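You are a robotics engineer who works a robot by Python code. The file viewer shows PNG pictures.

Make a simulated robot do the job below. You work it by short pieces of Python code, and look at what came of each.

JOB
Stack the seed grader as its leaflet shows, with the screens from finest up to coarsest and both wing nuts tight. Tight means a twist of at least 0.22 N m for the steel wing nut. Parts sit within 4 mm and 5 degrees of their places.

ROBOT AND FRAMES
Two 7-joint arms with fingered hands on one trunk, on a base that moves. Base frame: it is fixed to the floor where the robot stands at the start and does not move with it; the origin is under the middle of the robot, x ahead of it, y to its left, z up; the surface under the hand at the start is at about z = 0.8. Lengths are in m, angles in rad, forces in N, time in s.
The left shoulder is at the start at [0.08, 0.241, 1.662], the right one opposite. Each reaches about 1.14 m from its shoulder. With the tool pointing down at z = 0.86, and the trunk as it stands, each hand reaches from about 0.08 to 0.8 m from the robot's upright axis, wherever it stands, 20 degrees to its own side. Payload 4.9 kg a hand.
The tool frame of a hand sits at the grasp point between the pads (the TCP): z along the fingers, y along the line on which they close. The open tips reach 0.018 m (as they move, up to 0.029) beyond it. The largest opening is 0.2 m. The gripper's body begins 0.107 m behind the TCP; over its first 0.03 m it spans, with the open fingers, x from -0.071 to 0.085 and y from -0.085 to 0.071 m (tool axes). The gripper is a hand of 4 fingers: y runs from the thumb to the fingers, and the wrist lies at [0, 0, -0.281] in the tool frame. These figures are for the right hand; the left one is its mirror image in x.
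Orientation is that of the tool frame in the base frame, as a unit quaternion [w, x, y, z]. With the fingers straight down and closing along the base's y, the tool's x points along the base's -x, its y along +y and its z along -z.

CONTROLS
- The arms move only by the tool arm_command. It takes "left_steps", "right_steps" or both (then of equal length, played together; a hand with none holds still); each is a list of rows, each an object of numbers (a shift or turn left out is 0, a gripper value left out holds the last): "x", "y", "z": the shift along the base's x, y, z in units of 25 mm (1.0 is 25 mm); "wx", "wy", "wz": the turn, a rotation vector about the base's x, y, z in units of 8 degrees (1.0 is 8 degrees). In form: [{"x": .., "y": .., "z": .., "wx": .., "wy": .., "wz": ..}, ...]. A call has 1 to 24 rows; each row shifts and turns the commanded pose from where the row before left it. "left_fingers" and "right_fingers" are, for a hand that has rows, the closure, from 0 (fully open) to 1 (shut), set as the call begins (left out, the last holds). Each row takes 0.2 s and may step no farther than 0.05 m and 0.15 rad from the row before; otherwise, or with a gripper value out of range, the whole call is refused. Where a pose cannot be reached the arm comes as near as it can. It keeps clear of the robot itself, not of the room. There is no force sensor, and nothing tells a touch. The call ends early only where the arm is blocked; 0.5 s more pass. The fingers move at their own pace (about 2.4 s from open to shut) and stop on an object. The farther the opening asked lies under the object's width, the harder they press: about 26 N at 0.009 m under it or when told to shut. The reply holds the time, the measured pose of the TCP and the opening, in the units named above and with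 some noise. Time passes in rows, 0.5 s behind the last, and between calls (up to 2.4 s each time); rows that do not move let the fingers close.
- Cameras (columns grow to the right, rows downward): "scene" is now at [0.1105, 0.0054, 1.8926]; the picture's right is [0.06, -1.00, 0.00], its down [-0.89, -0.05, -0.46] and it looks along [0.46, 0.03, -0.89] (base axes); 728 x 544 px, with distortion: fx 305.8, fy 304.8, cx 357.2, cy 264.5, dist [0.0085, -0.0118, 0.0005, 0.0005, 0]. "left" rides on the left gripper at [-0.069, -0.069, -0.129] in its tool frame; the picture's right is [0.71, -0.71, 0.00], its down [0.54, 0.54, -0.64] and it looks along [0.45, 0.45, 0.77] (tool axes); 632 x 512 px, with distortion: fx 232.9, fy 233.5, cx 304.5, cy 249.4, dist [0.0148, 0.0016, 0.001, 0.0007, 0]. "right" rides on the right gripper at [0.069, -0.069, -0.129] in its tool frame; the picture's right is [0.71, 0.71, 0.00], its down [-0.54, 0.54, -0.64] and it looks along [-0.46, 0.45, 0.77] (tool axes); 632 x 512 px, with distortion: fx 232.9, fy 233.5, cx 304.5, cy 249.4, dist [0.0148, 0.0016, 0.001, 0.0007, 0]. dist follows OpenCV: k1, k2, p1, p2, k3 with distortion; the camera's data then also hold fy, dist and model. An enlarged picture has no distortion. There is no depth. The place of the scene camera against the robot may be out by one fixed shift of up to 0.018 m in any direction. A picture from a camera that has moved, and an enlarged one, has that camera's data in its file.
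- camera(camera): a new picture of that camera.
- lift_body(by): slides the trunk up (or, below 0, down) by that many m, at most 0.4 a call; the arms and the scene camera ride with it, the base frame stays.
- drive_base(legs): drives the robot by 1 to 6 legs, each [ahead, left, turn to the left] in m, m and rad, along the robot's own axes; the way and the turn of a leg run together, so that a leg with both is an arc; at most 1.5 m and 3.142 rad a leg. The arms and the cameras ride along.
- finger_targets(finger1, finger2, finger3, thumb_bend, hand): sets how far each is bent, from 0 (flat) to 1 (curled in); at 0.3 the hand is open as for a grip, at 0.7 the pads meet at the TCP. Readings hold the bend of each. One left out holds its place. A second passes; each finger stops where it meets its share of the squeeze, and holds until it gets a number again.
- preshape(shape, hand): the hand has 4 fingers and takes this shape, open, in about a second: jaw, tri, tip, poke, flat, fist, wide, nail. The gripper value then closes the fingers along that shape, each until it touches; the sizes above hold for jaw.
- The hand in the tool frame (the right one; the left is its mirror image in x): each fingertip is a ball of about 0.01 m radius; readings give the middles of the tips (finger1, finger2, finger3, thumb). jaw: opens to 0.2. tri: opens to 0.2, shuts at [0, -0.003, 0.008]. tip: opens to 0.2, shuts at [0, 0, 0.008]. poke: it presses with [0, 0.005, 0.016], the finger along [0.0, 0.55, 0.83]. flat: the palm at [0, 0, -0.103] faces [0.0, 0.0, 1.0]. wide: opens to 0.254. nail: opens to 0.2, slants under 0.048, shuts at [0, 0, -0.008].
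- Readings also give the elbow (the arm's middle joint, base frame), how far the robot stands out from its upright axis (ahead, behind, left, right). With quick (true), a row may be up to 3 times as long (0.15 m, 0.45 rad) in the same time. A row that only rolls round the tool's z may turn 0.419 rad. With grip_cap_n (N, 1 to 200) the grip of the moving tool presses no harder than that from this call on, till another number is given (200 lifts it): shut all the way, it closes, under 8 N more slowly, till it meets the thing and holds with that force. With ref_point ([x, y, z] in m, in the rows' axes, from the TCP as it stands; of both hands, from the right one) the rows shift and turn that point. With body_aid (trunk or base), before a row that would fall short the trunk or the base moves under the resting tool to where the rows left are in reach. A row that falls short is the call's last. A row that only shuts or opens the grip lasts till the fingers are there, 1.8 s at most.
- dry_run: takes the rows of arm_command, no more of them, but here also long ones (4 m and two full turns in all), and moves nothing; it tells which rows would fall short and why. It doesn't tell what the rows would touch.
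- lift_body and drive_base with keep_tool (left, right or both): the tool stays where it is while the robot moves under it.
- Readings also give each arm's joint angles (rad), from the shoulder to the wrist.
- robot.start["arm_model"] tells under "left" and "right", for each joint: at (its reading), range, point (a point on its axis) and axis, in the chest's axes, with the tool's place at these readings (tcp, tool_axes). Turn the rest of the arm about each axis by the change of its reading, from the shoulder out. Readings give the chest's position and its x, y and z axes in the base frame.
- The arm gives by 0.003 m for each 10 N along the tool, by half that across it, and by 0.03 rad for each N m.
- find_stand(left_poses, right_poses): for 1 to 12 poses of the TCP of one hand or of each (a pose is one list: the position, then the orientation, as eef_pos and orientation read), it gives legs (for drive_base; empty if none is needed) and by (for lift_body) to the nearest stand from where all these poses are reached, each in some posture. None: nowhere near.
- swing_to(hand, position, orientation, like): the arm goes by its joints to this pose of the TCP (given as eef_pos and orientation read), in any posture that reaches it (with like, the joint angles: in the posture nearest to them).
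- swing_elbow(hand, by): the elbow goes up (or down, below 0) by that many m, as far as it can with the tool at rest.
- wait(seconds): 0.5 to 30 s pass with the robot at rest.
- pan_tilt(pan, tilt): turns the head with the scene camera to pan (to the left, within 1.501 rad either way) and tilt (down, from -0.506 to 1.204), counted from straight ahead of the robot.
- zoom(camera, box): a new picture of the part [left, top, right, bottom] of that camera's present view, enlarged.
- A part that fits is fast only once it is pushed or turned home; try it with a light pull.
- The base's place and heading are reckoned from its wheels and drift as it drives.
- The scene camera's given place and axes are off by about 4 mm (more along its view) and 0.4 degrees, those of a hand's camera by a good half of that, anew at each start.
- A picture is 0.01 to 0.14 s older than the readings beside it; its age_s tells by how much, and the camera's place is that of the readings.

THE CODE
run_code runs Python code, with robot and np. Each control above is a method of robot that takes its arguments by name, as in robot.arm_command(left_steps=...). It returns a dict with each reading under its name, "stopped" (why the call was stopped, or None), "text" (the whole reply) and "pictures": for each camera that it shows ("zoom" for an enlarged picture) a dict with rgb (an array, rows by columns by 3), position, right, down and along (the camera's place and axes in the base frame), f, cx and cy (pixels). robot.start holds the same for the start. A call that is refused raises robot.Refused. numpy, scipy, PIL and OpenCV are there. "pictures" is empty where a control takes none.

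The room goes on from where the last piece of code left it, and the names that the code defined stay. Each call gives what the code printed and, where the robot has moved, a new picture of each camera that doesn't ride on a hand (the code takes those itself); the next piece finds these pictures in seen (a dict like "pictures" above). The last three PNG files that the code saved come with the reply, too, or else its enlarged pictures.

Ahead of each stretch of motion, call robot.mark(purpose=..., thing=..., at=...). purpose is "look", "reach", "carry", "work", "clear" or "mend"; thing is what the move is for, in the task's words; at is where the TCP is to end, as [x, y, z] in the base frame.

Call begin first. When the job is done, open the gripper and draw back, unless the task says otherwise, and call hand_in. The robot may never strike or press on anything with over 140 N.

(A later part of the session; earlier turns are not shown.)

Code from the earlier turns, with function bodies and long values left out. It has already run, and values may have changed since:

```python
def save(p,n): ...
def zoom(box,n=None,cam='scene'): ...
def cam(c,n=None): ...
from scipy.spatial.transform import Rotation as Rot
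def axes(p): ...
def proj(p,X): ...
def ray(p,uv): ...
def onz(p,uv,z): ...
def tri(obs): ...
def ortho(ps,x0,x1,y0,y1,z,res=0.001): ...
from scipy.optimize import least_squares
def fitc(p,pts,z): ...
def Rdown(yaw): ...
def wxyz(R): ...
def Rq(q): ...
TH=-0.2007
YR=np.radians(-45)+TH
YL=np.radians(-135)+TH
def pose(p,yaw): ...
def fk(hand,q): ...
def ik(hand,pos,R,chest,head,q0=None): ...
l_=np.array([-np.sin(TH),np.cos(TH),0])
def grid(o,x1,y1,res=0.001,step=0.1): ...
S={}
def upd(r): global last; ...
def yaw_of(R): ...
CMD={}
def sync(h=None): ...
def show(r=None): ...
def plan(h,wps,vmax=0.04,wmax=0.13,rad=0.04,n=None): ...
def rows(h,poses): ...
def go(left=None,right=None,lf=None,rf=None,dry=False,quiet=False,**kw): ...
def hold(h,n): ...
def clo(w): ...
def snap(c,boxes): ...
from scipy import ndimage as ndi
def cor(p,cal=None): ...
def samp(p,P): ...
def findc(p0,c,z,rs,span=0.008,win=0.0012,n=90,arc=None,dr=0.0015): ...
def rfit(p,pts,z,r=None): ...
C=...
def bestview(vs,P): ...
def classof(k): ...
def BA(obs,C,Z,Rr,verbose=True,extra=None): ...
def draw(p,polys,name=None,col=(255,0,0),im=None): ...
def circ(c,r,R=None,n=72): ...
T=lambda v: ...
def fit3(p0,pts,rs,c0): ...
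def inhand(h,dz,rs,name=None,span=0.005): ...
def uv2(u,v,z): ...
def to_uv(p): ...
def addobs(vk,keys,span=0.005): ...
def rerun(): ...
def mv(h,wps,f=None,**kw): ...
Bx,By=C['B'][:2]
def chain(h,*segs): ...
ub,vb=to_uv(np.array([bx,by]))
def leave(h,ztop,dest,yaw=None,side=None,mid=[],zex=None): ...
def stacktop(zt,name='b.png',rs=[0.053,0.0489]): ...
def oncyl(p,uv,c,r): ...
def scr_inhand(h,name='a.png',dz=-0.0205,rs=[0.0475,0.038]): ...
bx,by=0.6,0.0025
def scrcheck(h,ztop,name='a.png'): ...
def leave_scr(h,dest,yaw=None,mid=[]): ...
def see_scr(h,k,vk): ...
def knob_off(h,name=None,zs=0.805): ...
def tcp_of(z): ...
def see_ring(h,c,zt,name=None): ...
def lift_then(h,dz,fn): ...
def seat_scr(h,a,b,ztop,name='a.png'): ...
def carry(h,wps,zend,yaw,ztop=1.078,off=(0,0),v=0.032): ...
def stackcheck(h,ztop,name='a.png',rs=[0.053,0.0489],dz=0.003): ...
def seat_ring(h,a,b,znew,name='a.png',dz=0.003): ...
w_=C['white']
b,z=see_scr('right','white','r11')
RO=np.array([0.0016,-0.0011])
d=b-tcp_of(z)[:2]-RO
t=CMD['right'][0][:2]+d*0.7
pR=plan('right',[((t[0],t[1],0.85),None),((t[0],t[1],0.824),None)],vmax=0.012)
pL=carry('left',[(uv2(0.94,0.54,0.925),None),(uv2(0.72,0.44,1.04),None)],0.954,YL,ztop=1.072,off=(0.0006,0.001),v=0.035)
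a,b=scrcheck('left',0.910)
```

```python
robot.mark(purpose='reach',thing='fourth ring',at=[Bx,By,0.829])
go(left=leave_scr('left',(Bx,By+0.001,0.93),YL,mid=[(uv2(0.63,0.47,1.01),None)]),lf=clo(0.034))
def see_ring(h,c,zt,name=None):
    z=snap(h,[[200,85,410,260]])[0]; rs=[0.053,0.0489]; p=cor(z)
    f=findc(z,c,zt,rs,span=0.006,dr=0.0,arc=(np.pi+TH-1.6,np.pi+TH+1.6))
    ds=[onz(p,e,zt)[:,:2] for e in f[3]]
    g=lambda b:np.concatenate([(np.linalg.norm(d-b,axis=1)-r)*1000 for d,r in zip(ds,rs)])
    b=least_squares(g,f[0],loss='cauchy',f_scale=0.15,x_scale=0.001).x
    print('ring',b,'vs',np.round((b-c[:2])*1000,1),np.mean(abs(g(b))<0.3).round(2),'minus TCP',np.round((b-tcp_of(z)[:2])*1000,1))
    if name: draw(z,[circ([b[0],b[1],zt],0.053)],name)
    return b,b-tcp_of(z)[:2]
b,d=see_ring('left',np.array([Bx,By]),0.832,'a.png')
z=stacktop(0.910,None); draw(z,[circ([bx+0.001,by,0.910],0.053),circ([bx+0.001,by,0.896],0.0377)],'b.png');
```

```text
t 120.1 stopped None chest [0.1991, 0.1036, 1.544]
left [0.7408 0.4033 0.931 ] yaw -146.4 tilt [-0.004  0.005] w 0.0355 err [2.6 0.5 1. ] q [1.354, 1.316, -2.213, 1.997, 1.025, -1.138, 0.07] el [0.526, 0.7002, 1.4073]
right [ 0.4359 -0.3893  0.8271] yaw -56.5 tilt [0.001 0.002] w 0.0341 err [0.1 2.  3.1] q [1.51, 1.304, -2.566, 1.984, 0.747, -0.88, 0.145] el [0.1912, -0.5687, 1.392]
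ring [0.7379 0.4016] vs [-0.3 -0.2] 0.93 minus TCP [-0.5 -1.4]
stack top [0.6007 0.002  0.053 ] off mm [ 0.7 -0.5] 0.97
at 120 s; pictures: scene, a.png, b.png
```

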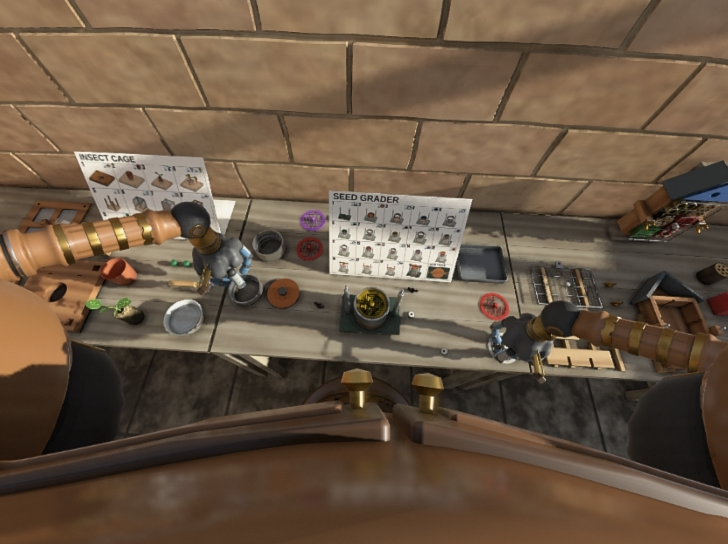

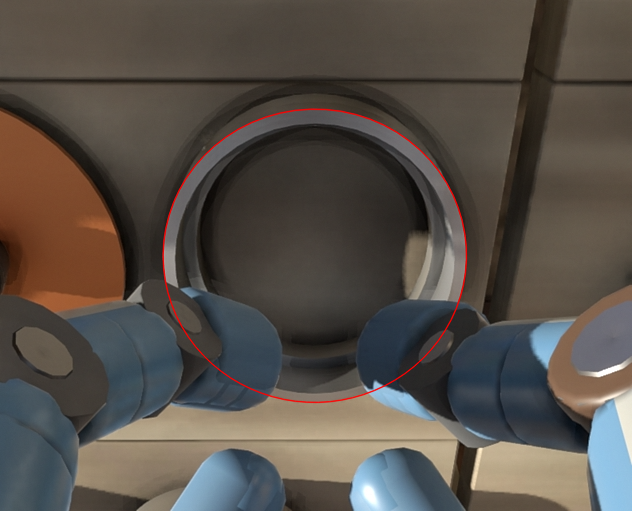

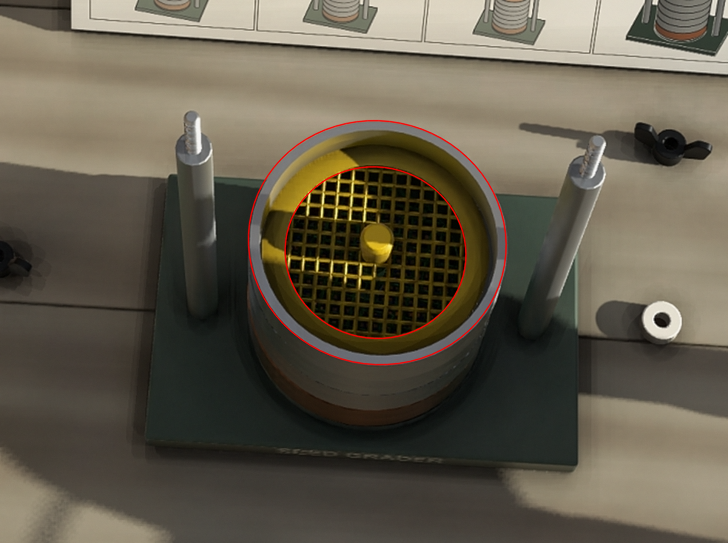

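```python
def pick_ring(h,d,zt,lift=0.04):
    t=CMD[h][0][:2]+d
    P=chain(h,([((t[0],t[1],zt+0.04),None)],dict(n=5)),([((t[0],t[1],zt-0.004),None)],dict(vmax=0.016)))
    go(**{h:P,h[0]+'f':clo(0.126)},quiet=True)
    a,z=inhand(h,0.003,[0.053,0.0489]); rel=a[:3]-tcp_of(z); print('before grip',np.round(rel*1000,1),S[h]['w'])
    assert np.abs(rel[:2]).max()<0.005 and 0.0<rel[2]<0.007
    go(**{h:hold(h,4),h[0]+'f':clo(0.08)},grip_cap_n=200,quiet=True); print(S[h]['w'])
    mv(h,[((t[0],t[1],zt-0.004+lift),None)],vmax=0.014)
    a,z=inhand(h,0.003,[0.053,0.0489],'a.png'); print('lifted',np.round((a[:3]-tcp_of(z))*1000,1))
pick_ring('left',np.array([-0.0008,-0.0003]),0.832)
```

```text
in hand: centre [0.7374 0.4006 0.8325] rel [ 1.5 -0.5  4.8] tilt [0.0013 0.0007] q 0.97
before grip [2.2 0.2 3.5] 0.1247
0.1003
t 125.3 stopped None chest [0.1999, 0.1035, 1.5423]
left [0.7359 0.4022 0.869 ] yaw -146.4 tilt [-0.002  0.006] w 0.1003 err [-1.5 -0.3  1. ] q [1.339, 1.232, -2.272, 1.885, 0.956, -1.079, 0.051] el [0.5234, 0.6868, 1.3693]
right [ 0.436  -0.3894  0.8271] yaw -56.5 tilt [0.001 0.002] w 0.0341 err [0.2 1.9 3.1] q [1.51, 1.307, -2.564, 1.99, 0.747, -0.881, 0.147] el [0.1882, -0.571, 1.3924]
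in hand: centre [0.7371 0.4013 0.874 ] rel [ 1.2 -0.9  5. ] tilt [0.0006 0.0061] q 0.88
lifted [ 1.4 -0.8  4.3]
at 125 s; pictures: scene, a.png
```

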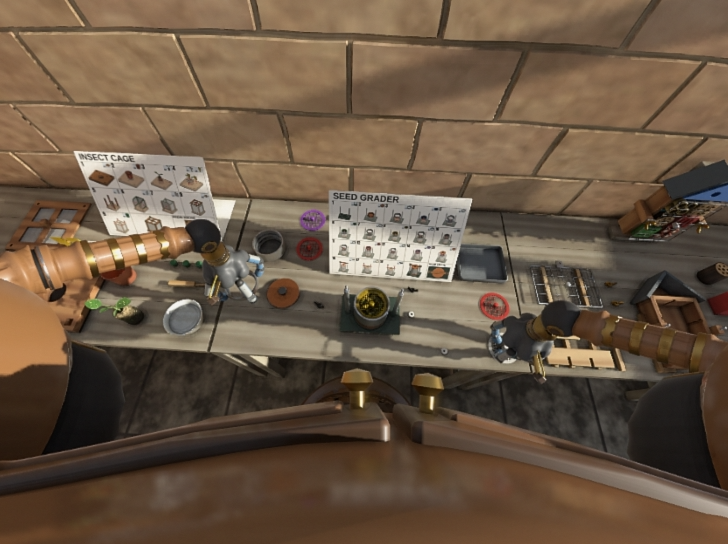

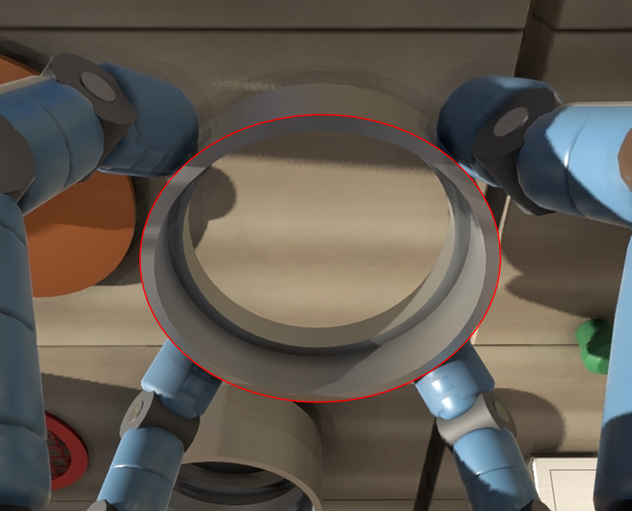

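```python
robot.mark(purpose='carry',thing='fourth ring',at=[bx,by,0.928])
go(left=carry('left',[(uv2(0.625,0.47,1.0),None)],0.967,YL,off=(0.0003,0.001)))
a,b=stackcheck('left',0.910,dz=0.004)
```

```text
t 131.0 stopped None chest [0.1998, 0.1004, 1.5423]
left [0.599  0.0033 0.9657] yaw -146.4 tilt [-0.002  0.008] w 0.1002 err [-1.3 -0.2 -1.3] q [0.527, 1.014, -1.972, 2.065, 0.899, -1.532, 0.885] el [0.6868, 0.4082, 1.2921]
right [ 0.4365 -0.3912  0.8243] yaw -56.5 tilt [0.001 0.002] w 0.0341 err [0.7 0.1 0.3] q [1.51, 1.307, -2.566, 1.991, 0.745, -0.883, 0.148] el [0.1882, -0.571, 1.3924]
held [0.6005 0.0017 0.9718 0.0038 0.0024] 0.92 rel [ 2.  -1.   4.2] below [ 0.5997 -0.0002] 0.83 shift needed mm [-0.8 -1.9]
at 131 s; pictures: scene, a.png
```

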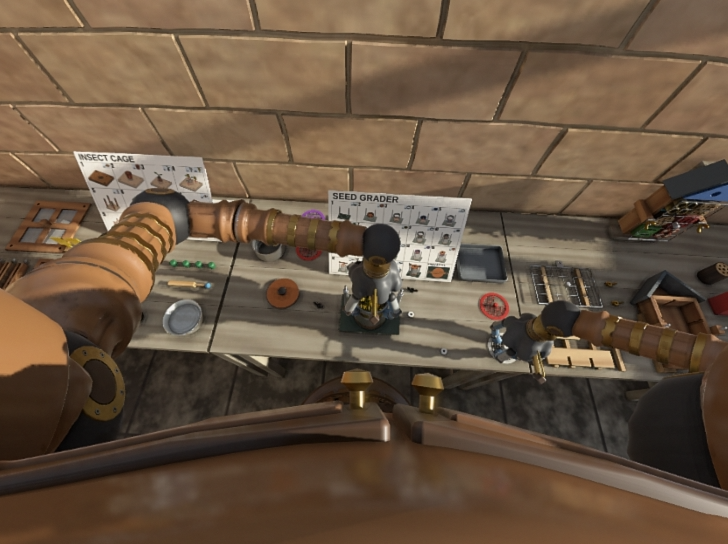

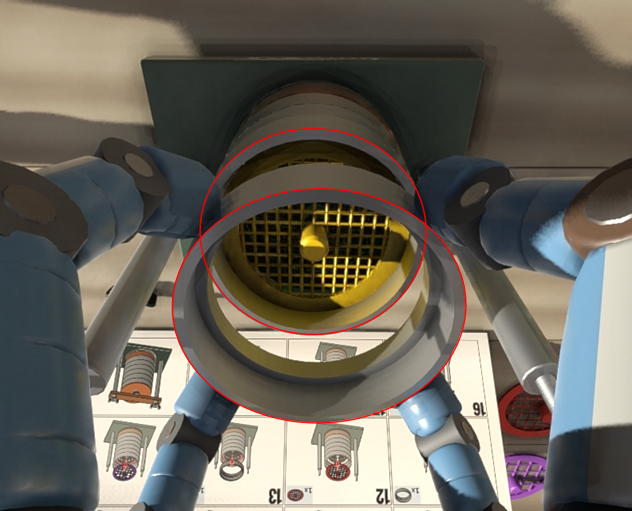

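```python
a,z=seat_ring('left',a,b+[0.0002,0.0002],0.932,dz=0.004); print(np.round((a[:3]-tcp_of(z))*1000,1))
d=knob_off('right','b.png')
```

```text
t 132.5 stopped None chest [0.2, 0.1008, 1.5429]
left [0.5982 0.0009 0.9284] yaw -146.4 tilt [-0.     0.008] w 0.1002 err [-1.5 -0.9  2.4] q [0.522, 0.983, -2.019, 1.993, 0.852, -1.475, 0.864] el [0.6781, 0.4047, 1.2818]
right [ 0.4363 -0.3912  0.8243] yaw -56.5 tilt [0.001 0.002] w 0.0341 err [0.5 0.1 0.3] q [1.51, 1.306, -2.566, 1.99, 0.744, -0.881, 0.148] el [0.1882, -0.571, 1.3924]
in hand: centre [0.5999 0.0011 0.9346] rel [1.7 0.2 6.2] tilt [0.002  0.0011] q 0.93
[ 2.  -1.   4.4]
screen [ 0.4352 -0.3908] minus TCP mm [ 1.2 -2.4] TCP [ 0.4341 -0.3884  0.8263] 0.71
at 132 s; pictures: scene, a.png, b.png
```

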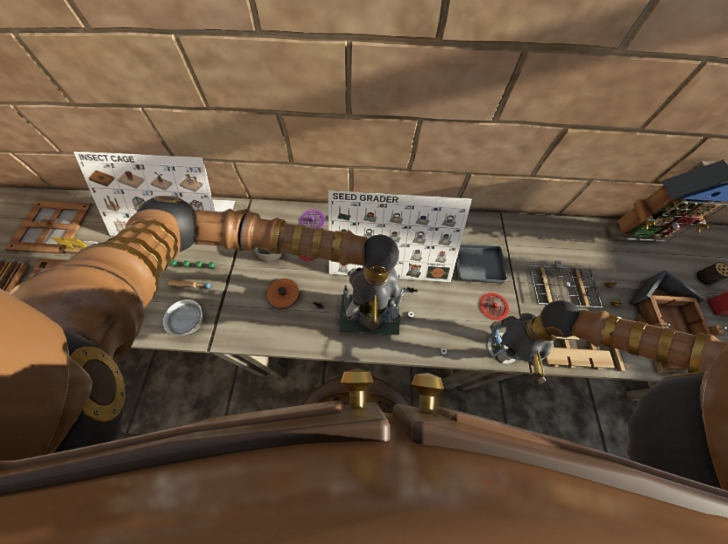

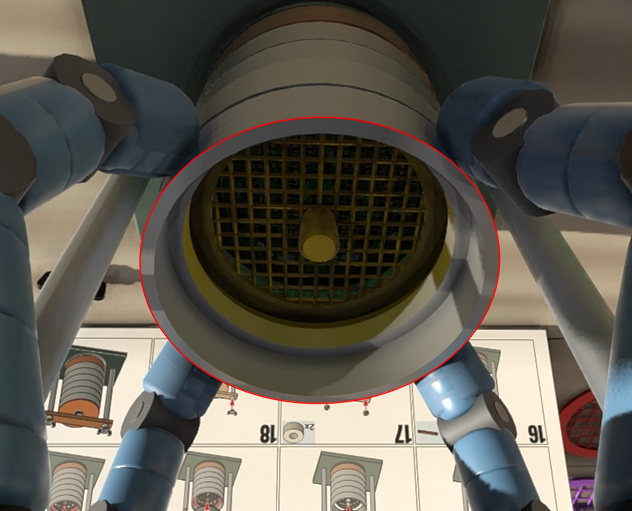

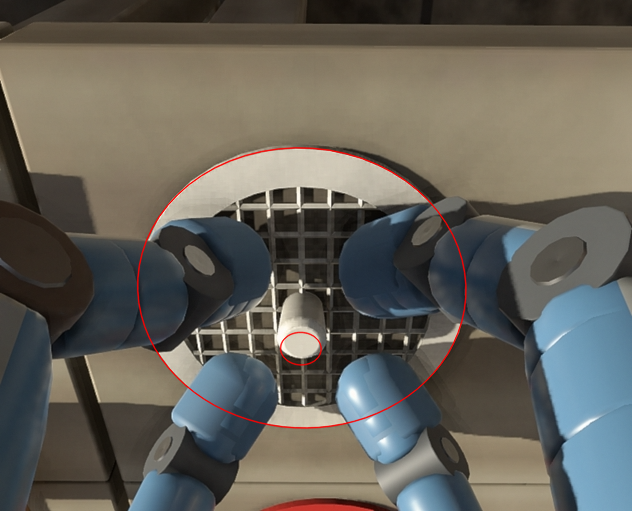

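```python
Ax,Ay=C['A'][:2]
robot.mark(purpose='clear',thing='fourth ring; on to the fifth ring',at=[Ax,Ay,0.93])
pL=leave('left',0.932,(Ax,Ay+0.001,0.93),YL,mid=[(uv2(0.70,0.44,0.98),None)])
t=CMD['right'][0]+[-0.0003,-0.001,0]
pR=[(t,CMD['right'][1])]*7
keep=list(CMD['right']); CMD['right'][0]=t; pR+=plan('right',[((t[0],t[1],0.875),None)],vmax=0.014); CMD['right']=keep
go(pL,pR,rf=1.0,lf=clo(0.126),grip_cap_n=20)
print(S['right']['tips']); a=scr_inhand('right',rs=[0.0475,0.0377]); stacktop(0.932);
```

```text
t 136.3 stopped None chest [0.2007, 0.1034, 1.5413]
left [0.8903 0.3198 0.9308] yaw -146.4 tilt [-0.004  0.007] w 0.1256 err [-2.2 -0.4  0.8] q [0.991, 1.297, -2.047, 1.62, 1.241, -1.133, -0.012] el [0.6469, 0.6, 1.4038]
right [ 0.4352 -0.3906  0.876 ] yaw -56.5 tilt [0.001 0.002] w 0.0111 err [-0.3  1.7  1. ] q [1.527, 1.393, -2.527, 2.108, 0.787, -0.922, 0.161] el [0.1806, -0.5795, 1.4312]
[[ 0.0148  0.      0.007 ]
 [ 0.0008  0.0142  0.0077]
 [-0.0137 -0.0002  0.0079]
 [-0.0004 -0.0138  0.0071]]
screen: centre [ 0.4348 -0.3912  0.8567] rel [ -0.4  -0.6 -19.3] tilt [-0.0002 -0.0114] q 0.62
stack top [0.6008 0.0035 0.0516] off mm [0.8 1. ] 0.68
at 136 s; pictures: scene, a.png, b.png
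```

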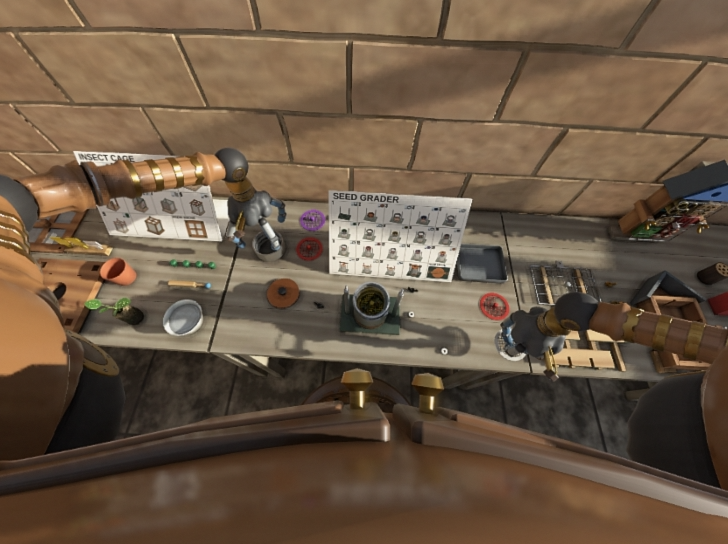

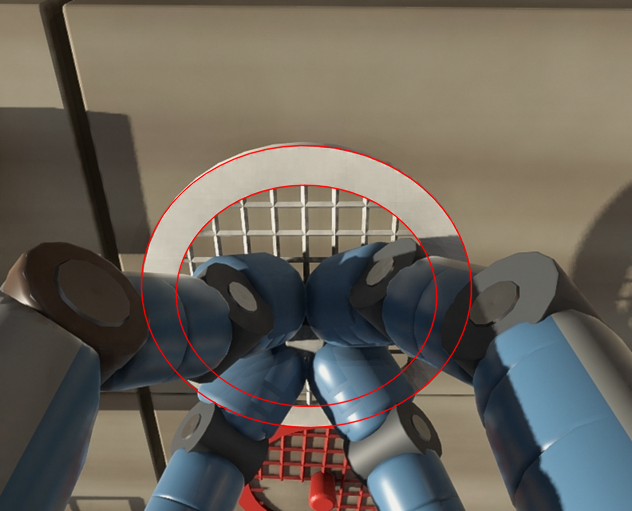

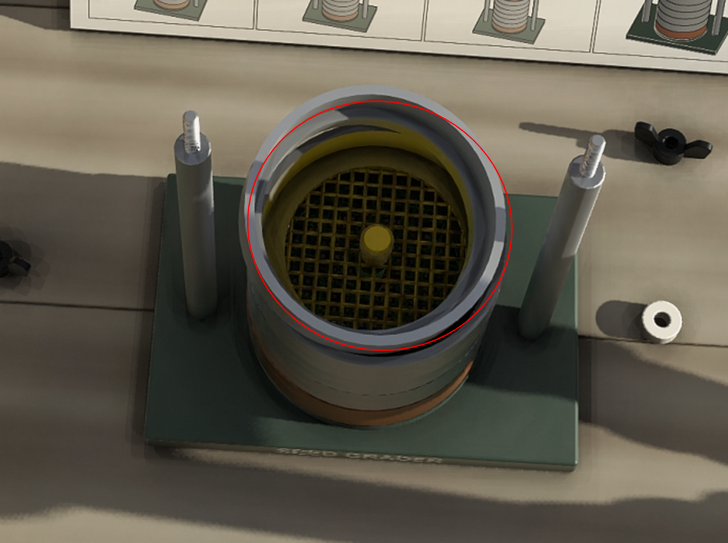

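```python
zs=snap('scene',[[335,275,410,335]])[0]; save(zs,'a.png')
pl=cam('left','b.png'); pr=cam('right','c.png')
```

```text
at 136 s; pictures: a.png, b.png, c.png
```

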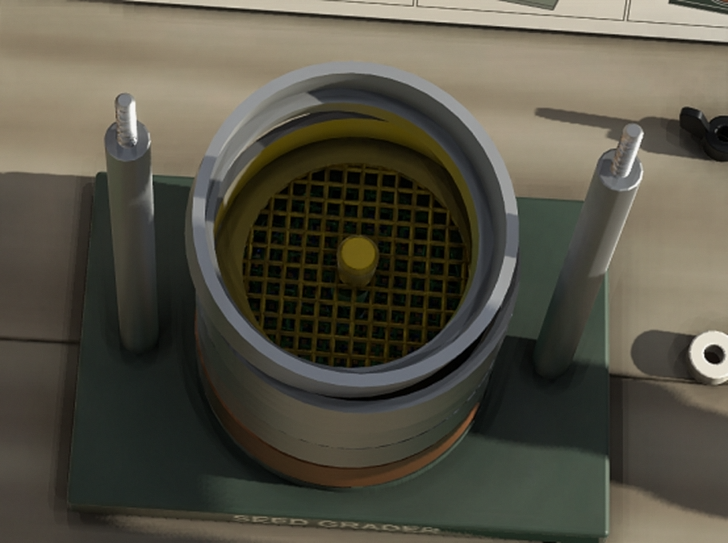

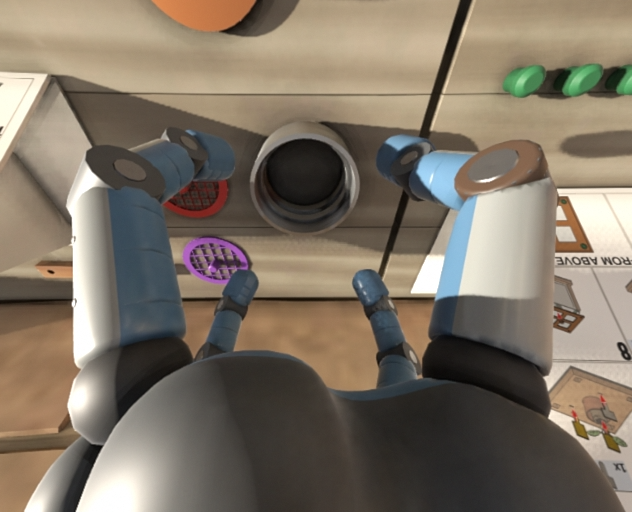

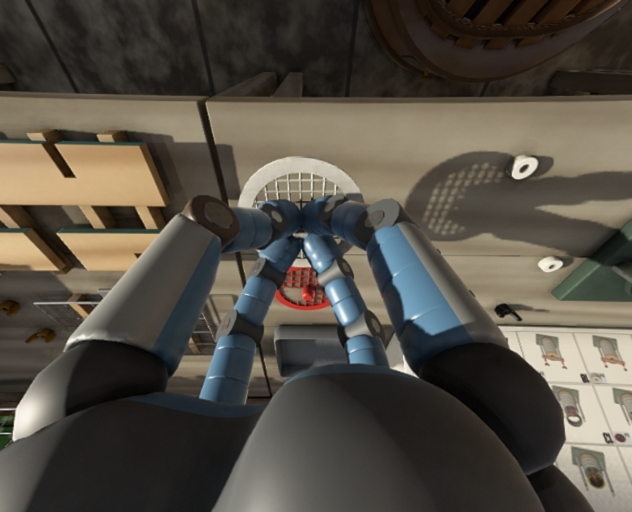

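```python
def refine3(p0,a,rs,win=0.0015,it=3,n=120):
    p=cor(p0); q=0
    for k in range(it):
        nrm=np.array([a[3],a[4],1.]); nrm/=np.linalg.norm(nrm); e1=np.cross([0,1,0],nrm); e1/=np.linalg.norm(e1); e2=np.cross(nrm,e1)
        th=np.linspace(0,2*np.pi,n,endpoint=False); D=np.cos(th)[:,None]*e1+np.sin(th)[:,None]*e2; pts=[]
        for r in rs:
            t=np.arange(-win,win+1e-9,0.00005); P=a[:3]+(r+t)[None,:,None]*D[:,None,:]
            v,ok=samp(p,P); G=np.linalg.norm(ndi.gaussian_filter1d(v,3,axis=1,order=1),axis=-1); j=G.argmax(1); good=(j>1)&(j<len(t)-2)&(G.max(1)>0.012)
            pts.append(proj(p,P[np.arange(n),j][good]))
        ds=[ray(p,e) for e in pts]; o=p['position']
        def g(a):
            nrm=np.array([a[3],a[4],1.]); nrm/=np.linalg.norm(nrm)
            return np.concatenate([(np.linalg.norm(o+d*(((a[:3]-o)@nrm)/(d@nrm))[:,None]-a[:3],axis=1)-r)*1000 for d,r in zip(ds,rs)])
        a=least_squares(g,a,loss='cauchy',f_scale=0.15,x_scale=[.001,.001,.001,.01,.01]).x; q=np.mean(abs(g(a))<0.3)
    return a,q
def Rn(a): 
    nrm=np.array([a[3],a[4],1.]); nrm/=np.linalg.norm(nrm); ax=np.cross([0,0,1],nrm); return Rot.from_rotvec(ax/np.linalg.norm(ax)*np.arcsin(np.linalg.norm(ax)))
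outer=[(355,62),(192,222),(518,238),(350,388),(240,112),(470,110),(235,338),(470,345)]
a0,q=fit3(zs,[np.array(outer,float)],[0.053],[0.602,0.005,0.938]); print(a0,q)
a,q=refine3(zs,a0,[0.053,0.0489]); print(a,q)
draw(zs,[circ(a[:3],0.053,Rn(a)),circ([bx+0.0007,by-0.0005,0.910],0.053)],'a.png');
```

```text
[ 0.602   0.0048  0.9333 -0.0503 -0.0043] 0.625
[ 0.6028  0.0038  0.936  -0.1633 -0.0955] 0.8875
at 136 s; pictures: a.png
```

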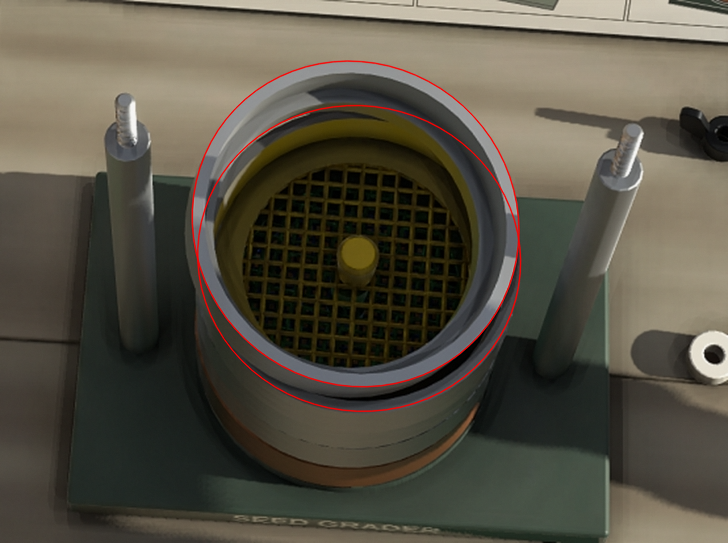

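```python
at=a.copy()
robot.mark(purpose='mend',thing='fourth ring, sitting askew',at=[0.6025,0.004,0.931])
P=chain('left',([(uv2(0.70,0.44,0.985),None),(uv2(ub+0.002,vb+0.165,0.995),None),((0.602,0.0045,0.993),YL)],{}))
go(left=P,lf=clo(0.13))
z=snap('left',[[190,90,420,290]])[0]
a,q=refine3(z,at,[0.053,0.0489],win=0.003,it=2); a,q=refine3(z,a,[0.053,0.0489]); print(a,q,tcp_of(z))
draw(z,[circ(a[:3],0.053,Rn(a)),circ([bx,by,0.910],0.053)],'a.png');
```

```text
t 139.6 stopped None chest [0.1998, 0.1004, 1.5409]
left [0.5993 0.0038 0.9937] yaw -146.4 tilt [-0.003  0.01 ] w 0.1285 err [-2.7 -0.7  0.7] q [0.515, 1.056, -1.943, 2.107, 0.948, -1.555, 0.915] el [0.7009, 0.405, 1.3066]
right [ 0.4356 -0.3909  0.8757] yaw -56.5 tilt [0.001 0.002] w 0.0113 err [0.1 1.4 0.7] q [1.525, 1.393, -2.525, 2.11, 0.785, -0.927, 0.164] el [0.1841, -0.5775, 1.4267]
[ 0.6016  0.0021  0.9383 -0.1632 -0.0931] 0.875 [0.5995 0.0035 0.9945]
at 140 s; pictures: scene, a.png
```

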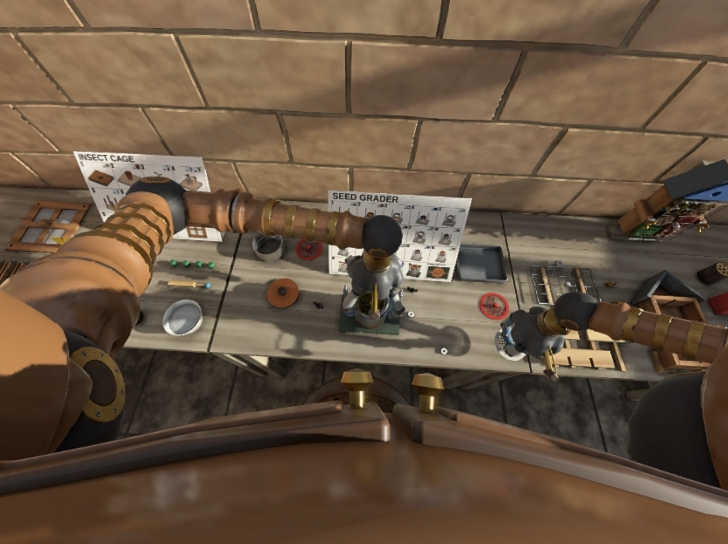

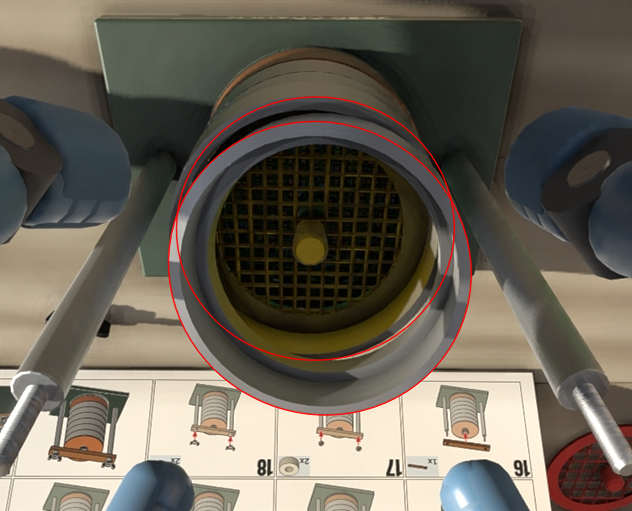

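```python
at=a.copy()
Rt=Rot.from_rotvec(0.7*Rn(at).as_rotvec())*Rdown(YL)
t=CMD['left'][0]+[0.0011,0,-0.0585]
mv('left',[(t+[-0.002,-0.001,0.022],Rt),(t,Rt)],vmax=0.012)
z=snap('left',[[170,110,440,340]])[0]
a,q=refine3(z,at,[0.053,0.0489],win=0.003,it=2); a,q=refine3(z,a,[0.053,0.0489]); print(a,q,np.round((a[:3]-tcp_of(z))*1000,1))
draw(z,[circ(a[:3],0.053,Rn(a))],'a.png'); zs=snap('scene',[[320,220,440,340]])[0]; save(zs,'b.png')
```

```text
t 141.1 stopped None chest [0.1999, 0.1004, 1.5413]
left [0.6025 0.004  0.9336] yaw -146.3 tilt [0.112 0.071] w 0.1285 err [-0.6 -0.5 -0.9] q [0.438, 1.018, -2.042, 2.014, 0.787, -1.553, 0.983] el [0.6906, 0.3761, 1.2932]
right [ 0.4356 -0.3911  0.8756] yaw -56.5 tilt [0.001 0.002] w 0.0113 err [0.1 1.2 0.6] q [1.525, 1.393, -2.525, 2.108, 0.785, -0.925, 0.162] el [0.1841, -0.5775, 1.4267]
[ 0.6012  0.0029  0.9377 -0.2104 -0.0627] 0.44017094017094016 [ 0.4 -1.9  4.1]
at 141 s; pictures: scene, a.png, b.png
```

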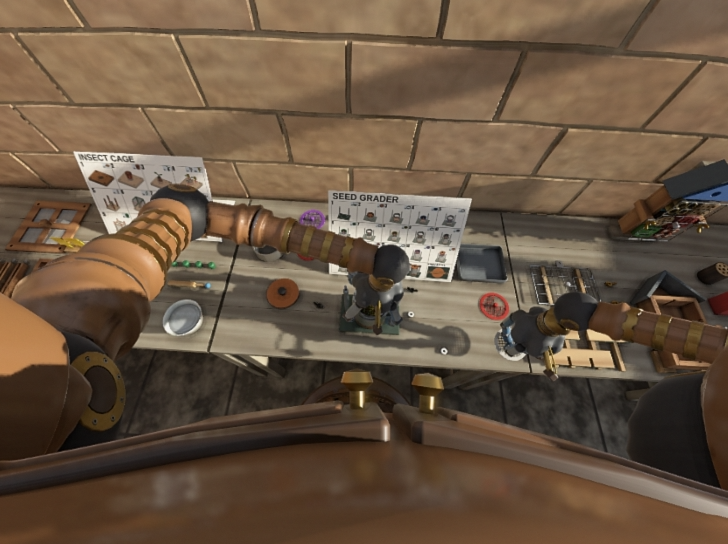

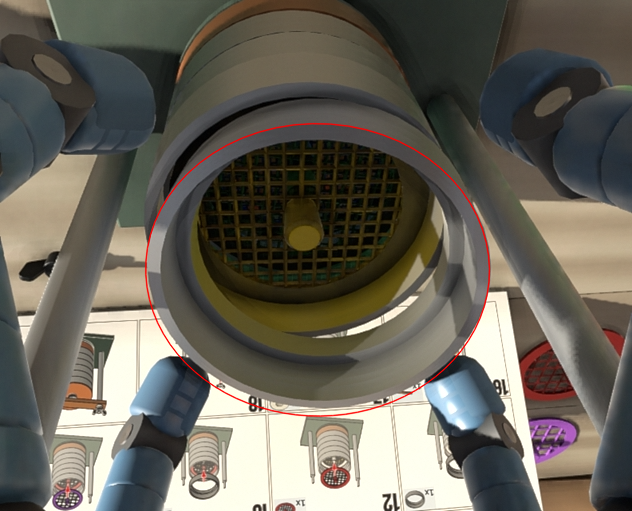

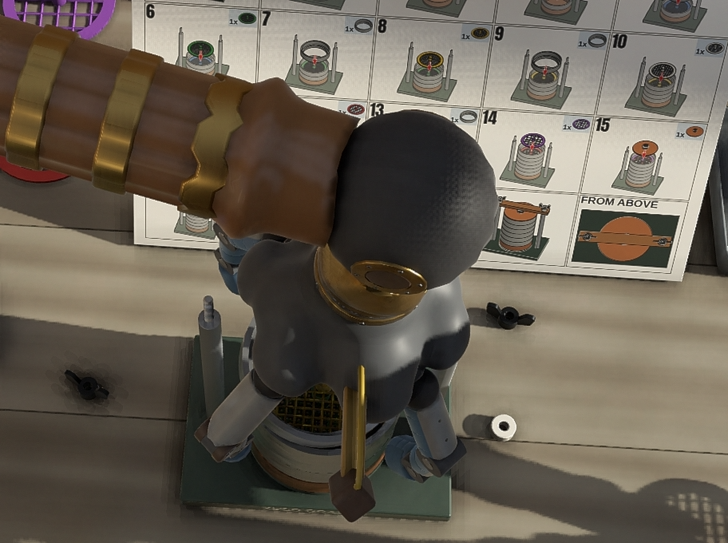

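```python
go(left=hold('left',4),lf=clo(0.08),grip_cap_n=200,quiet=True); print(S['left']['w'],S['left']['tips'])
z=snap('left',[[170,110,440,340]])[0]
def rimfit(z,guess_list,rs=[0.053,0.0489]):
    best=None
    for a0 in guess_list:
        a,q=refine3(z,np.array(a0,float),rs,win=0.002,it=3); a,q=refine3(z,a,rs,win=0.001,it=2)
        if best is None or q>best[1]: best=(a,q)
    return best
c=tcp_of(z)
a,q=rimfit(z,[np.r_[c+[dx,-0.001,dz],at[3:]*k] for dx in(-0.001,0.0015) for dz in(0.001,0.004) for k in(0.7,1.0)]); print(a,q,np.round((a[:3]-c)*1000,1))
draw(z,[circ(a[:3],0.053,Rn(a))],'a.png');
```

```text
0.0987 [[-0.059   0.0001  0.0087]
 [-0.0006  0.0597  0.0078]
 [ 0.0602  0.0002  0.0082]
 [-0.0001 -0.0581  0.0079]]
[ 0.6004  0.0006  0.9382 -0.1639 -0.0894] 0.891213389121339 [-0.1 -2.3  3.3]
at 143 s; pictures: scene, a.png
```

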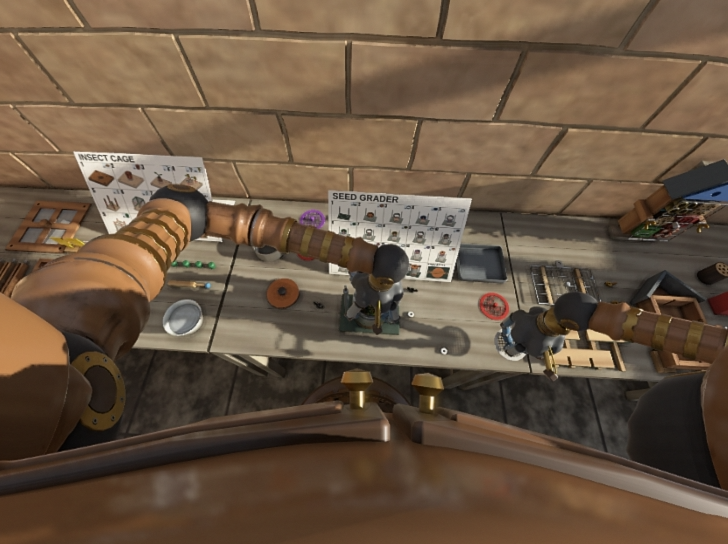

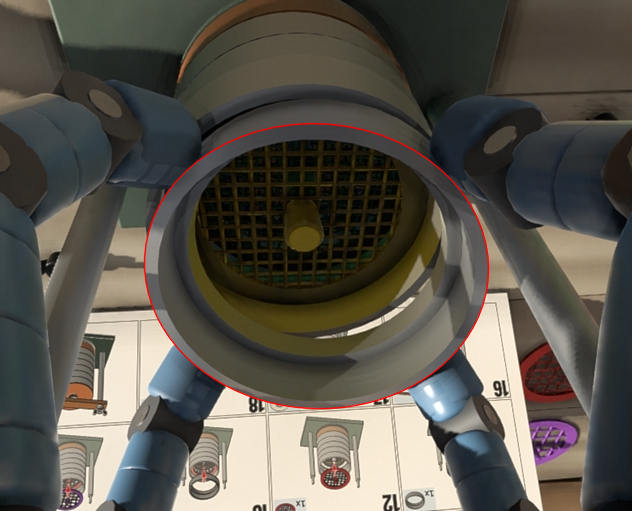

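```python
at=a.copy(); t=CMD['left'][0].copy(); Rl=Rn(at).inv()*CMD['left'][1]
P=chain('left',([(t+[0,0,0.016],None)],dict(vmax=0.007)),([(t+[-0.0005,0.0005,0.03],Rl)],dict(vmax=0.008,wmax=0.06)))
go(left=P)
def stackcheck3(h,ztop,name='a.png',dz=0.003):
    rs=[0.053,0.0489]; z2=snap(h,[[170,70,440,340]])[0]; c=tcp_of(z2)
    a,q=rimfit(z2,[np.r_[c+[dx,dy,dz],0,0] for dx in(0,0.002) for dy in(-0.002,0)])
    f2=findc(z2,[bx,by],ztop,rs,span=0.004,dr=0.0,arc=(np.pi+TH-1.2,np.pi+TH+1.2)); p=cor(z2)
    ds=[onz(p,e,ztop)[:,:2] for e in f2[3]]
    g=lambda b:np.concatenate([(np.linalg.norm(d-b,axis=1)-r)*1000 for d,r in zip(ds,rs)])
    b=least_squares(g,f2[0],loss='cauchy',f_scale=0.15,x_scale=0.001).x
    sk=a[:2]-0.03*a[3:]
    print('held',a,round(q,2),'rel',np.round((a[:3]-c)*1000,1),'below',b,np.mean(abs(g(b))<0.3).round(2),'shift needed mm',np.round((b-sk)*1000,1))
    draw(z2,[circ(a[:3],rs[0],Rn(a)),circ([b[0],b[1],ztop],rs[0])],name)
    return a,b
a,b=stackcheck3('left',0.910)
```

```text
t 145.3 stopped None chest [0.2, 0.1006, 1.5413]
left [0.6016 0.003  0.9645] yaw -146.4 tilt [-0.048 -0.021] w 0.0987 err [-1. -2.  0.] q [0.553, 1.026, -1.974, 2.051, 0.946, -1.477, 0.846] el [0.6874, 0.4194, 1.2968]
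right [ 0.4352 -0.3912  0.8758] yaw -56.5 tilt [0.001 0.002] w 0.0112 err [-0.3  1.1  0.8] q [1.525, 1.393, -2.527, 2.108, 0.787, -0.925, 0.162] el [0.1841, -0.5775, 1.4267]
held [ 0.6016  0.0016  0.9699 -0.0037  0.0004] 0.91 rel [ 0.4 -1.8  3.6] below [0.5995 0.0001] 0.78 shift needed mm [-2.1 -1.5]
at 145 s; pictures: scene, a.png
```

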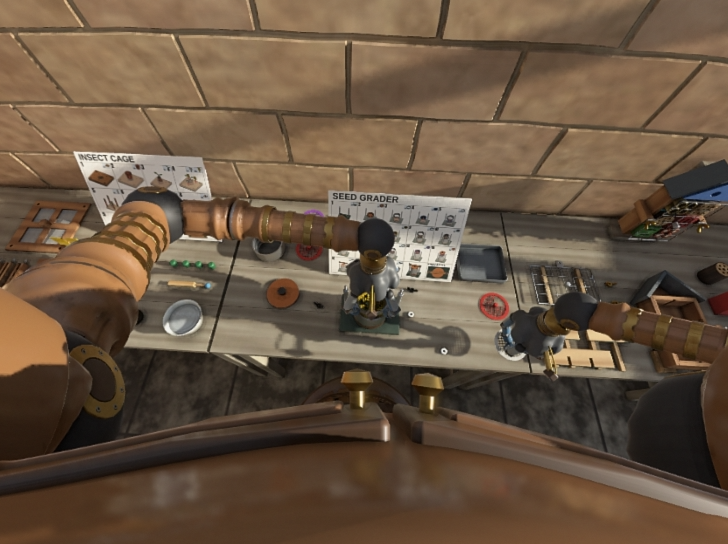

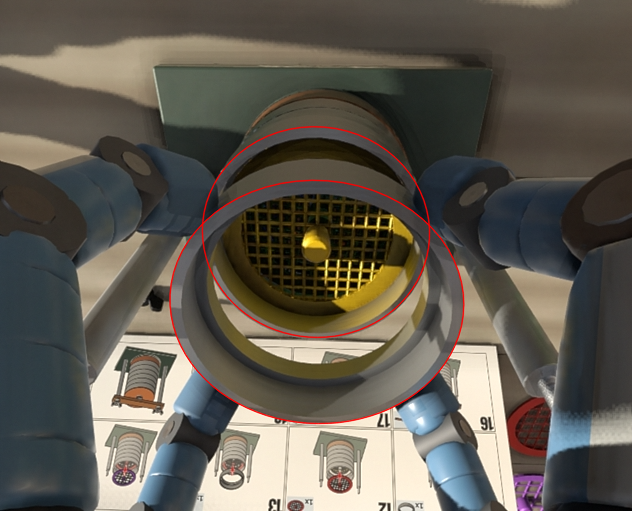

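```python
t=CMD['left'][0]+np.r_[b-a[:2]+0.03*a[3:],0]
mv('left',[((t[0],t[1],0.946),None),((t[0],t[1],0.926),None)],vmax=0.010)
z=snap('left',[[170,110,440,340]])[0]; c=tcp_of(z); a,q=rimfit(z,[np.r_[c+[0.0004,-0.0018,0.0036],0,0]]); print(a,q)
assert a[2]<0.9365
go(left=hold('left',2),lf=clo(0.126),quiet=True); print(S['left']['w'])
z=snap('left',[[170,110,440,340]])[0]; c=tcp_of(z); a,q=rimfit(z,[np.r_[c+[0.0004,-0.0018,0.005],0,0],np.r_[c+[0.0004,-0.0018,0.003],0,0]]); print(a,q); draw(z,[circ(a[:3],0.053)],'a.png');
```

```text
t 146.8 stopped None chest [0.1988, 0.1013, 1.5448]
left [0.5979 0.0021 0.9294] yaw -146.4 tilt [-0.051 -0.019] w 0.0993 err [-2.6 -1.4  3.4] q [0.545, 0.995, -2.021, 1.986, 0.904, -1.422, 0.831] el [0.6791, 0.4142, 1.2851]
right [ 0.4348 -0.391   0.8758] yaw -56.5 tilt [0.001 0.002] w 0.0109 err [-0.7  1.3  0.8] q [1.525, 1.391, -2.527, 2.105, 0.785, -0.923, 0.161] el [0.1834, -0.5787, 1.4299]
[0.5973 0.0006 0.9346 0.0003 0.0005] 0.9246861924686193
0.1252
[0.5967 0.0004 0.9331 0.0019 0.0016] 0.9201680672268907
at 149 s; pictures: scene, a.png
```

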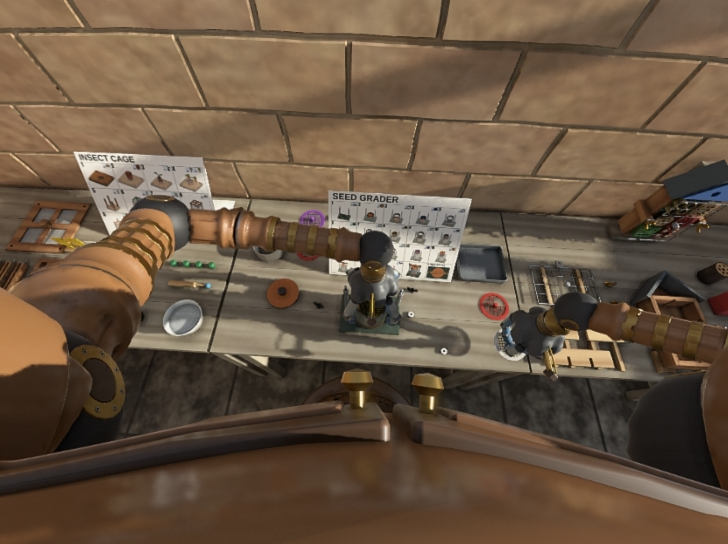

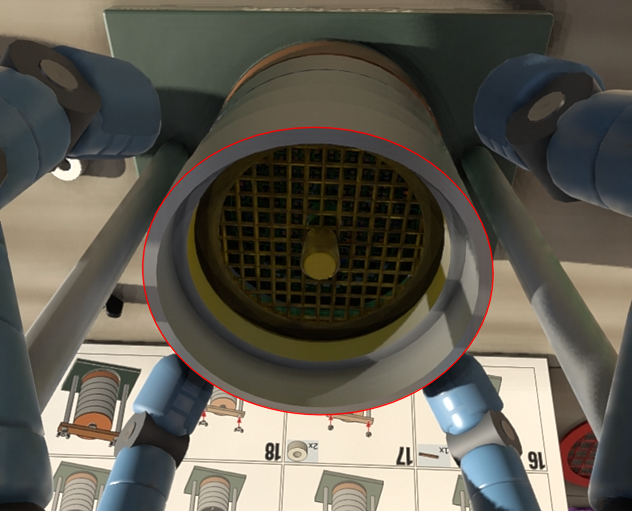

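```python
def leave(h,ztop,dest,yaw=None,mid=[]):
    sg=1 if h=='left' else -1; t=CMD[h][0]; ze=max(0.965,ztop+0.052); y0=YL if h=='left' else YR
    return chain(h,([((t[0],t[1],ze-0.012),y0)],dict(vmax=0.025)),([(t*[1,1,0]+sg*0.03*l_+[0,0,ze],None),(t*[1,1,0]+sg*0.165*l_+[0,0,ze+0.005],None)]+mid+[(dest,yaw)],{}))
robot.mark(purpose='clear',thing='fourth ring; on to the fifth ring',at=[Ax,Ay,0.93])
go(left=leave('left',0.932,(Ax+0.001,Ay+0.001,0.93),YL,mid=[(uv2(0.70,0.44,0.98),None)]))
stacktop(0.932);
```

```text
t 152.6 stopped None chest [0.201, 0.1025, 1.5427]
left [0.893  0.3168 0.928 ] yaw -146.4 tilt [-0.003  0.003] w 0.1252 err [-0.5 -3.4 -2. ] q [0.977, 1.304, -2.059, 1.609, 1.25, -1.114, -0.009] el [0.6536, 0.5985, 1.4055]
right [ 0.4353 -0.3906  0.8761] yaw -56.5 tilt [0.001 0.002] w 0.0102 err [-0.2  1.7  1.1] q [1.527, 1.393, -2.527, 2.108, 0.787, -0.922, 0.161] el [0.1812, -0.5804, 1.4291]
stack top [0.599  0.0019 0.053 ] off mm [-1.  -0.6] 0.99
at 153 s; pictures: scene, b.png
```

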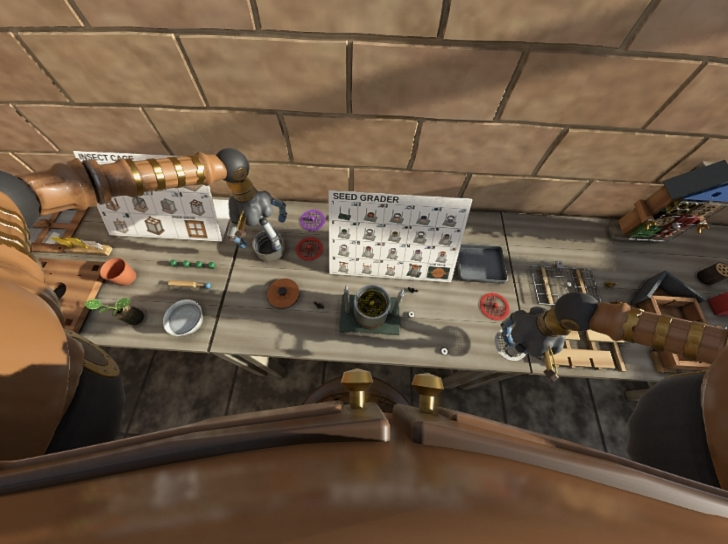

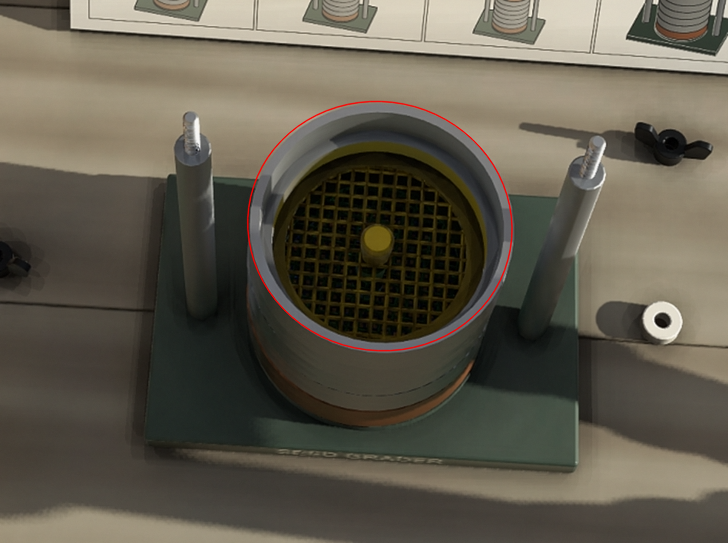

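```python
b,d=see_ring('left',np.array([Ax,Ay]),0.854,'b.png')
LO=np.array([0.0017,-0.001])
t=CMD['left'][0][:2]+(d-LO)*0.8
pL=plan('left',[((t[0],t[1],0.88),None),((t[0],t[1],0.852),None)],vmax=0.012)
robot.mark(purpose='carry',thing='white screen',at=[bx,by,0.938])
pR=carry('right',[(uv2(0.53,-0.22,0.97),None),(uv2(0.575,-0.10,1.05),None)],0.976,YR,ztop=1.072,off=(-0.001,-0.0005),v=0.035)
go(pL,pR)
a,b=scrcheck('right',0.932)
```

```text
ring [0.8926 0.3185] vs [ 0.1 -0.6] 0.96 minus TCP [0.3 0.4]
t 158.0 stopped None chest [0.2019, 0.1042, 1.542]
left [0.8914 0.3208 0.853 ] yaw -146.4 tilt [-0.001  0.002] w 0.1252 err [-1.  -0.5  1. ] q [0.946, 1.197, -2.105, 1.47, 1.19, -1.037, -0.049] el [0.647, 0.5771, 1.3582]
right [0.5996 0.0035 0.9765] yaw -56.5 tilt [0. 0.] w 0.0106 err [0.6 1.5 0.5] q [0.602, 1.094, -2.033, 2.138, 0.92, -1.48, 0.892] el [0.5198, -0.4035, 1.3179]
held [ 0.5995  0.0029  0.9558 -0.0141 -0.0117] 0.58 [0.5994 0.0028] below [0.5985 0.0017] 0.87 shift mm [-1.  -1.2] [-0.9 -1.1] by TCP [ 0.4 -1. ]
at 158 s; pictures: scene, b.png, a.png
```

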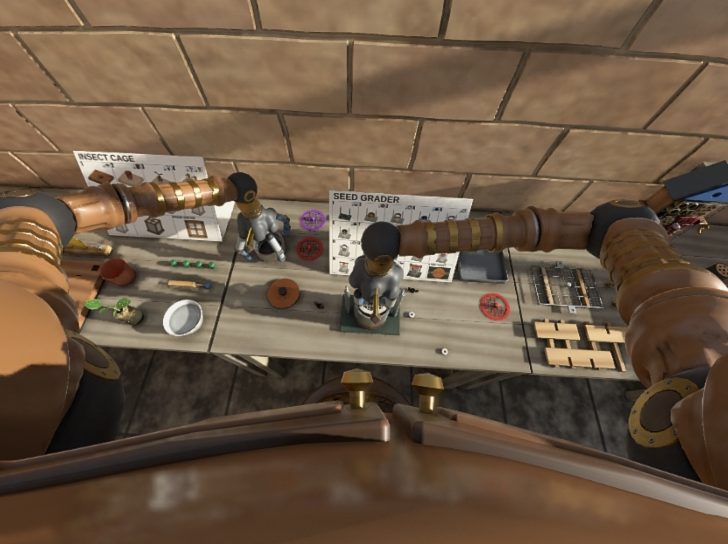

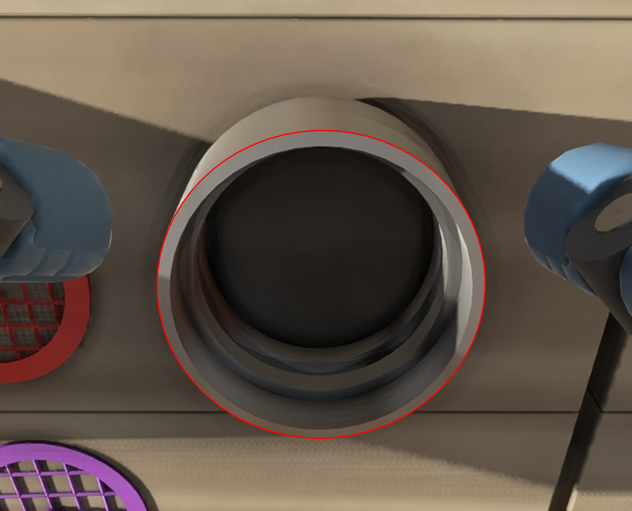

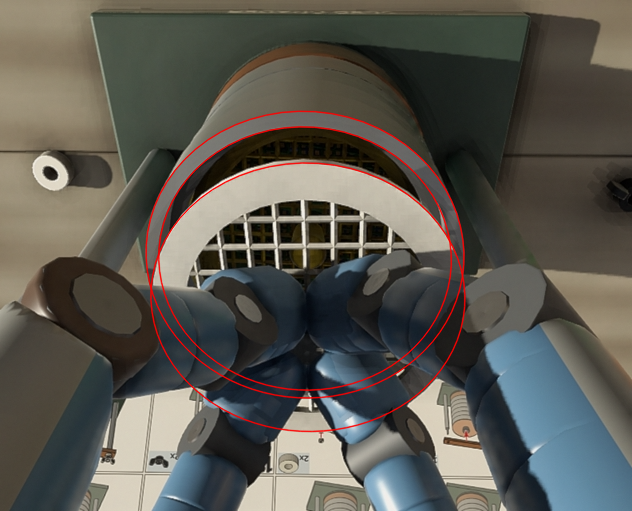

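```python
seat_scr('right',a,b,0.932)
a,z=inhand('left',0.002,[0.053,0.0489],'b.png'); print(np.round((a[:3]-tcp_of(z))*1000,1))
```

```text
t 159.5 stopped None chest [0.202, 0.1044, 1.5424]
left [0.8915 0.3211 0.8528] yaw -146.3 tilt [-0.001  0.002] w 0.1252 err [-0.9 -0.2  0.8] q [0.944, 1.197, -2.105, 1.468, 1.19, -1.037, -0.051] el [0.647, 0.5771, 1.3582]
right [0.5983 0.     0.9385] yaw -56.5 tilt [0. 0.] w 0.0106 err [ 0.2 -0.9  1.5] q [0.604, 1.066, -2.093, 2.075, 0.869, -1.421, 0.878] el [0.5148, -0.3978, 1.3073]
TCP by camera [0.5972 0.0008 0.9377]
in hand: centre [0.8921 0.3179 0.8545] rel [ 0.6 -3.2  1.7] tilt [0.0022 0.0022] q 0.95
[ 1.9 -2.2  0.8]
at 160 s; pictures: scene, a.png, b.png
```

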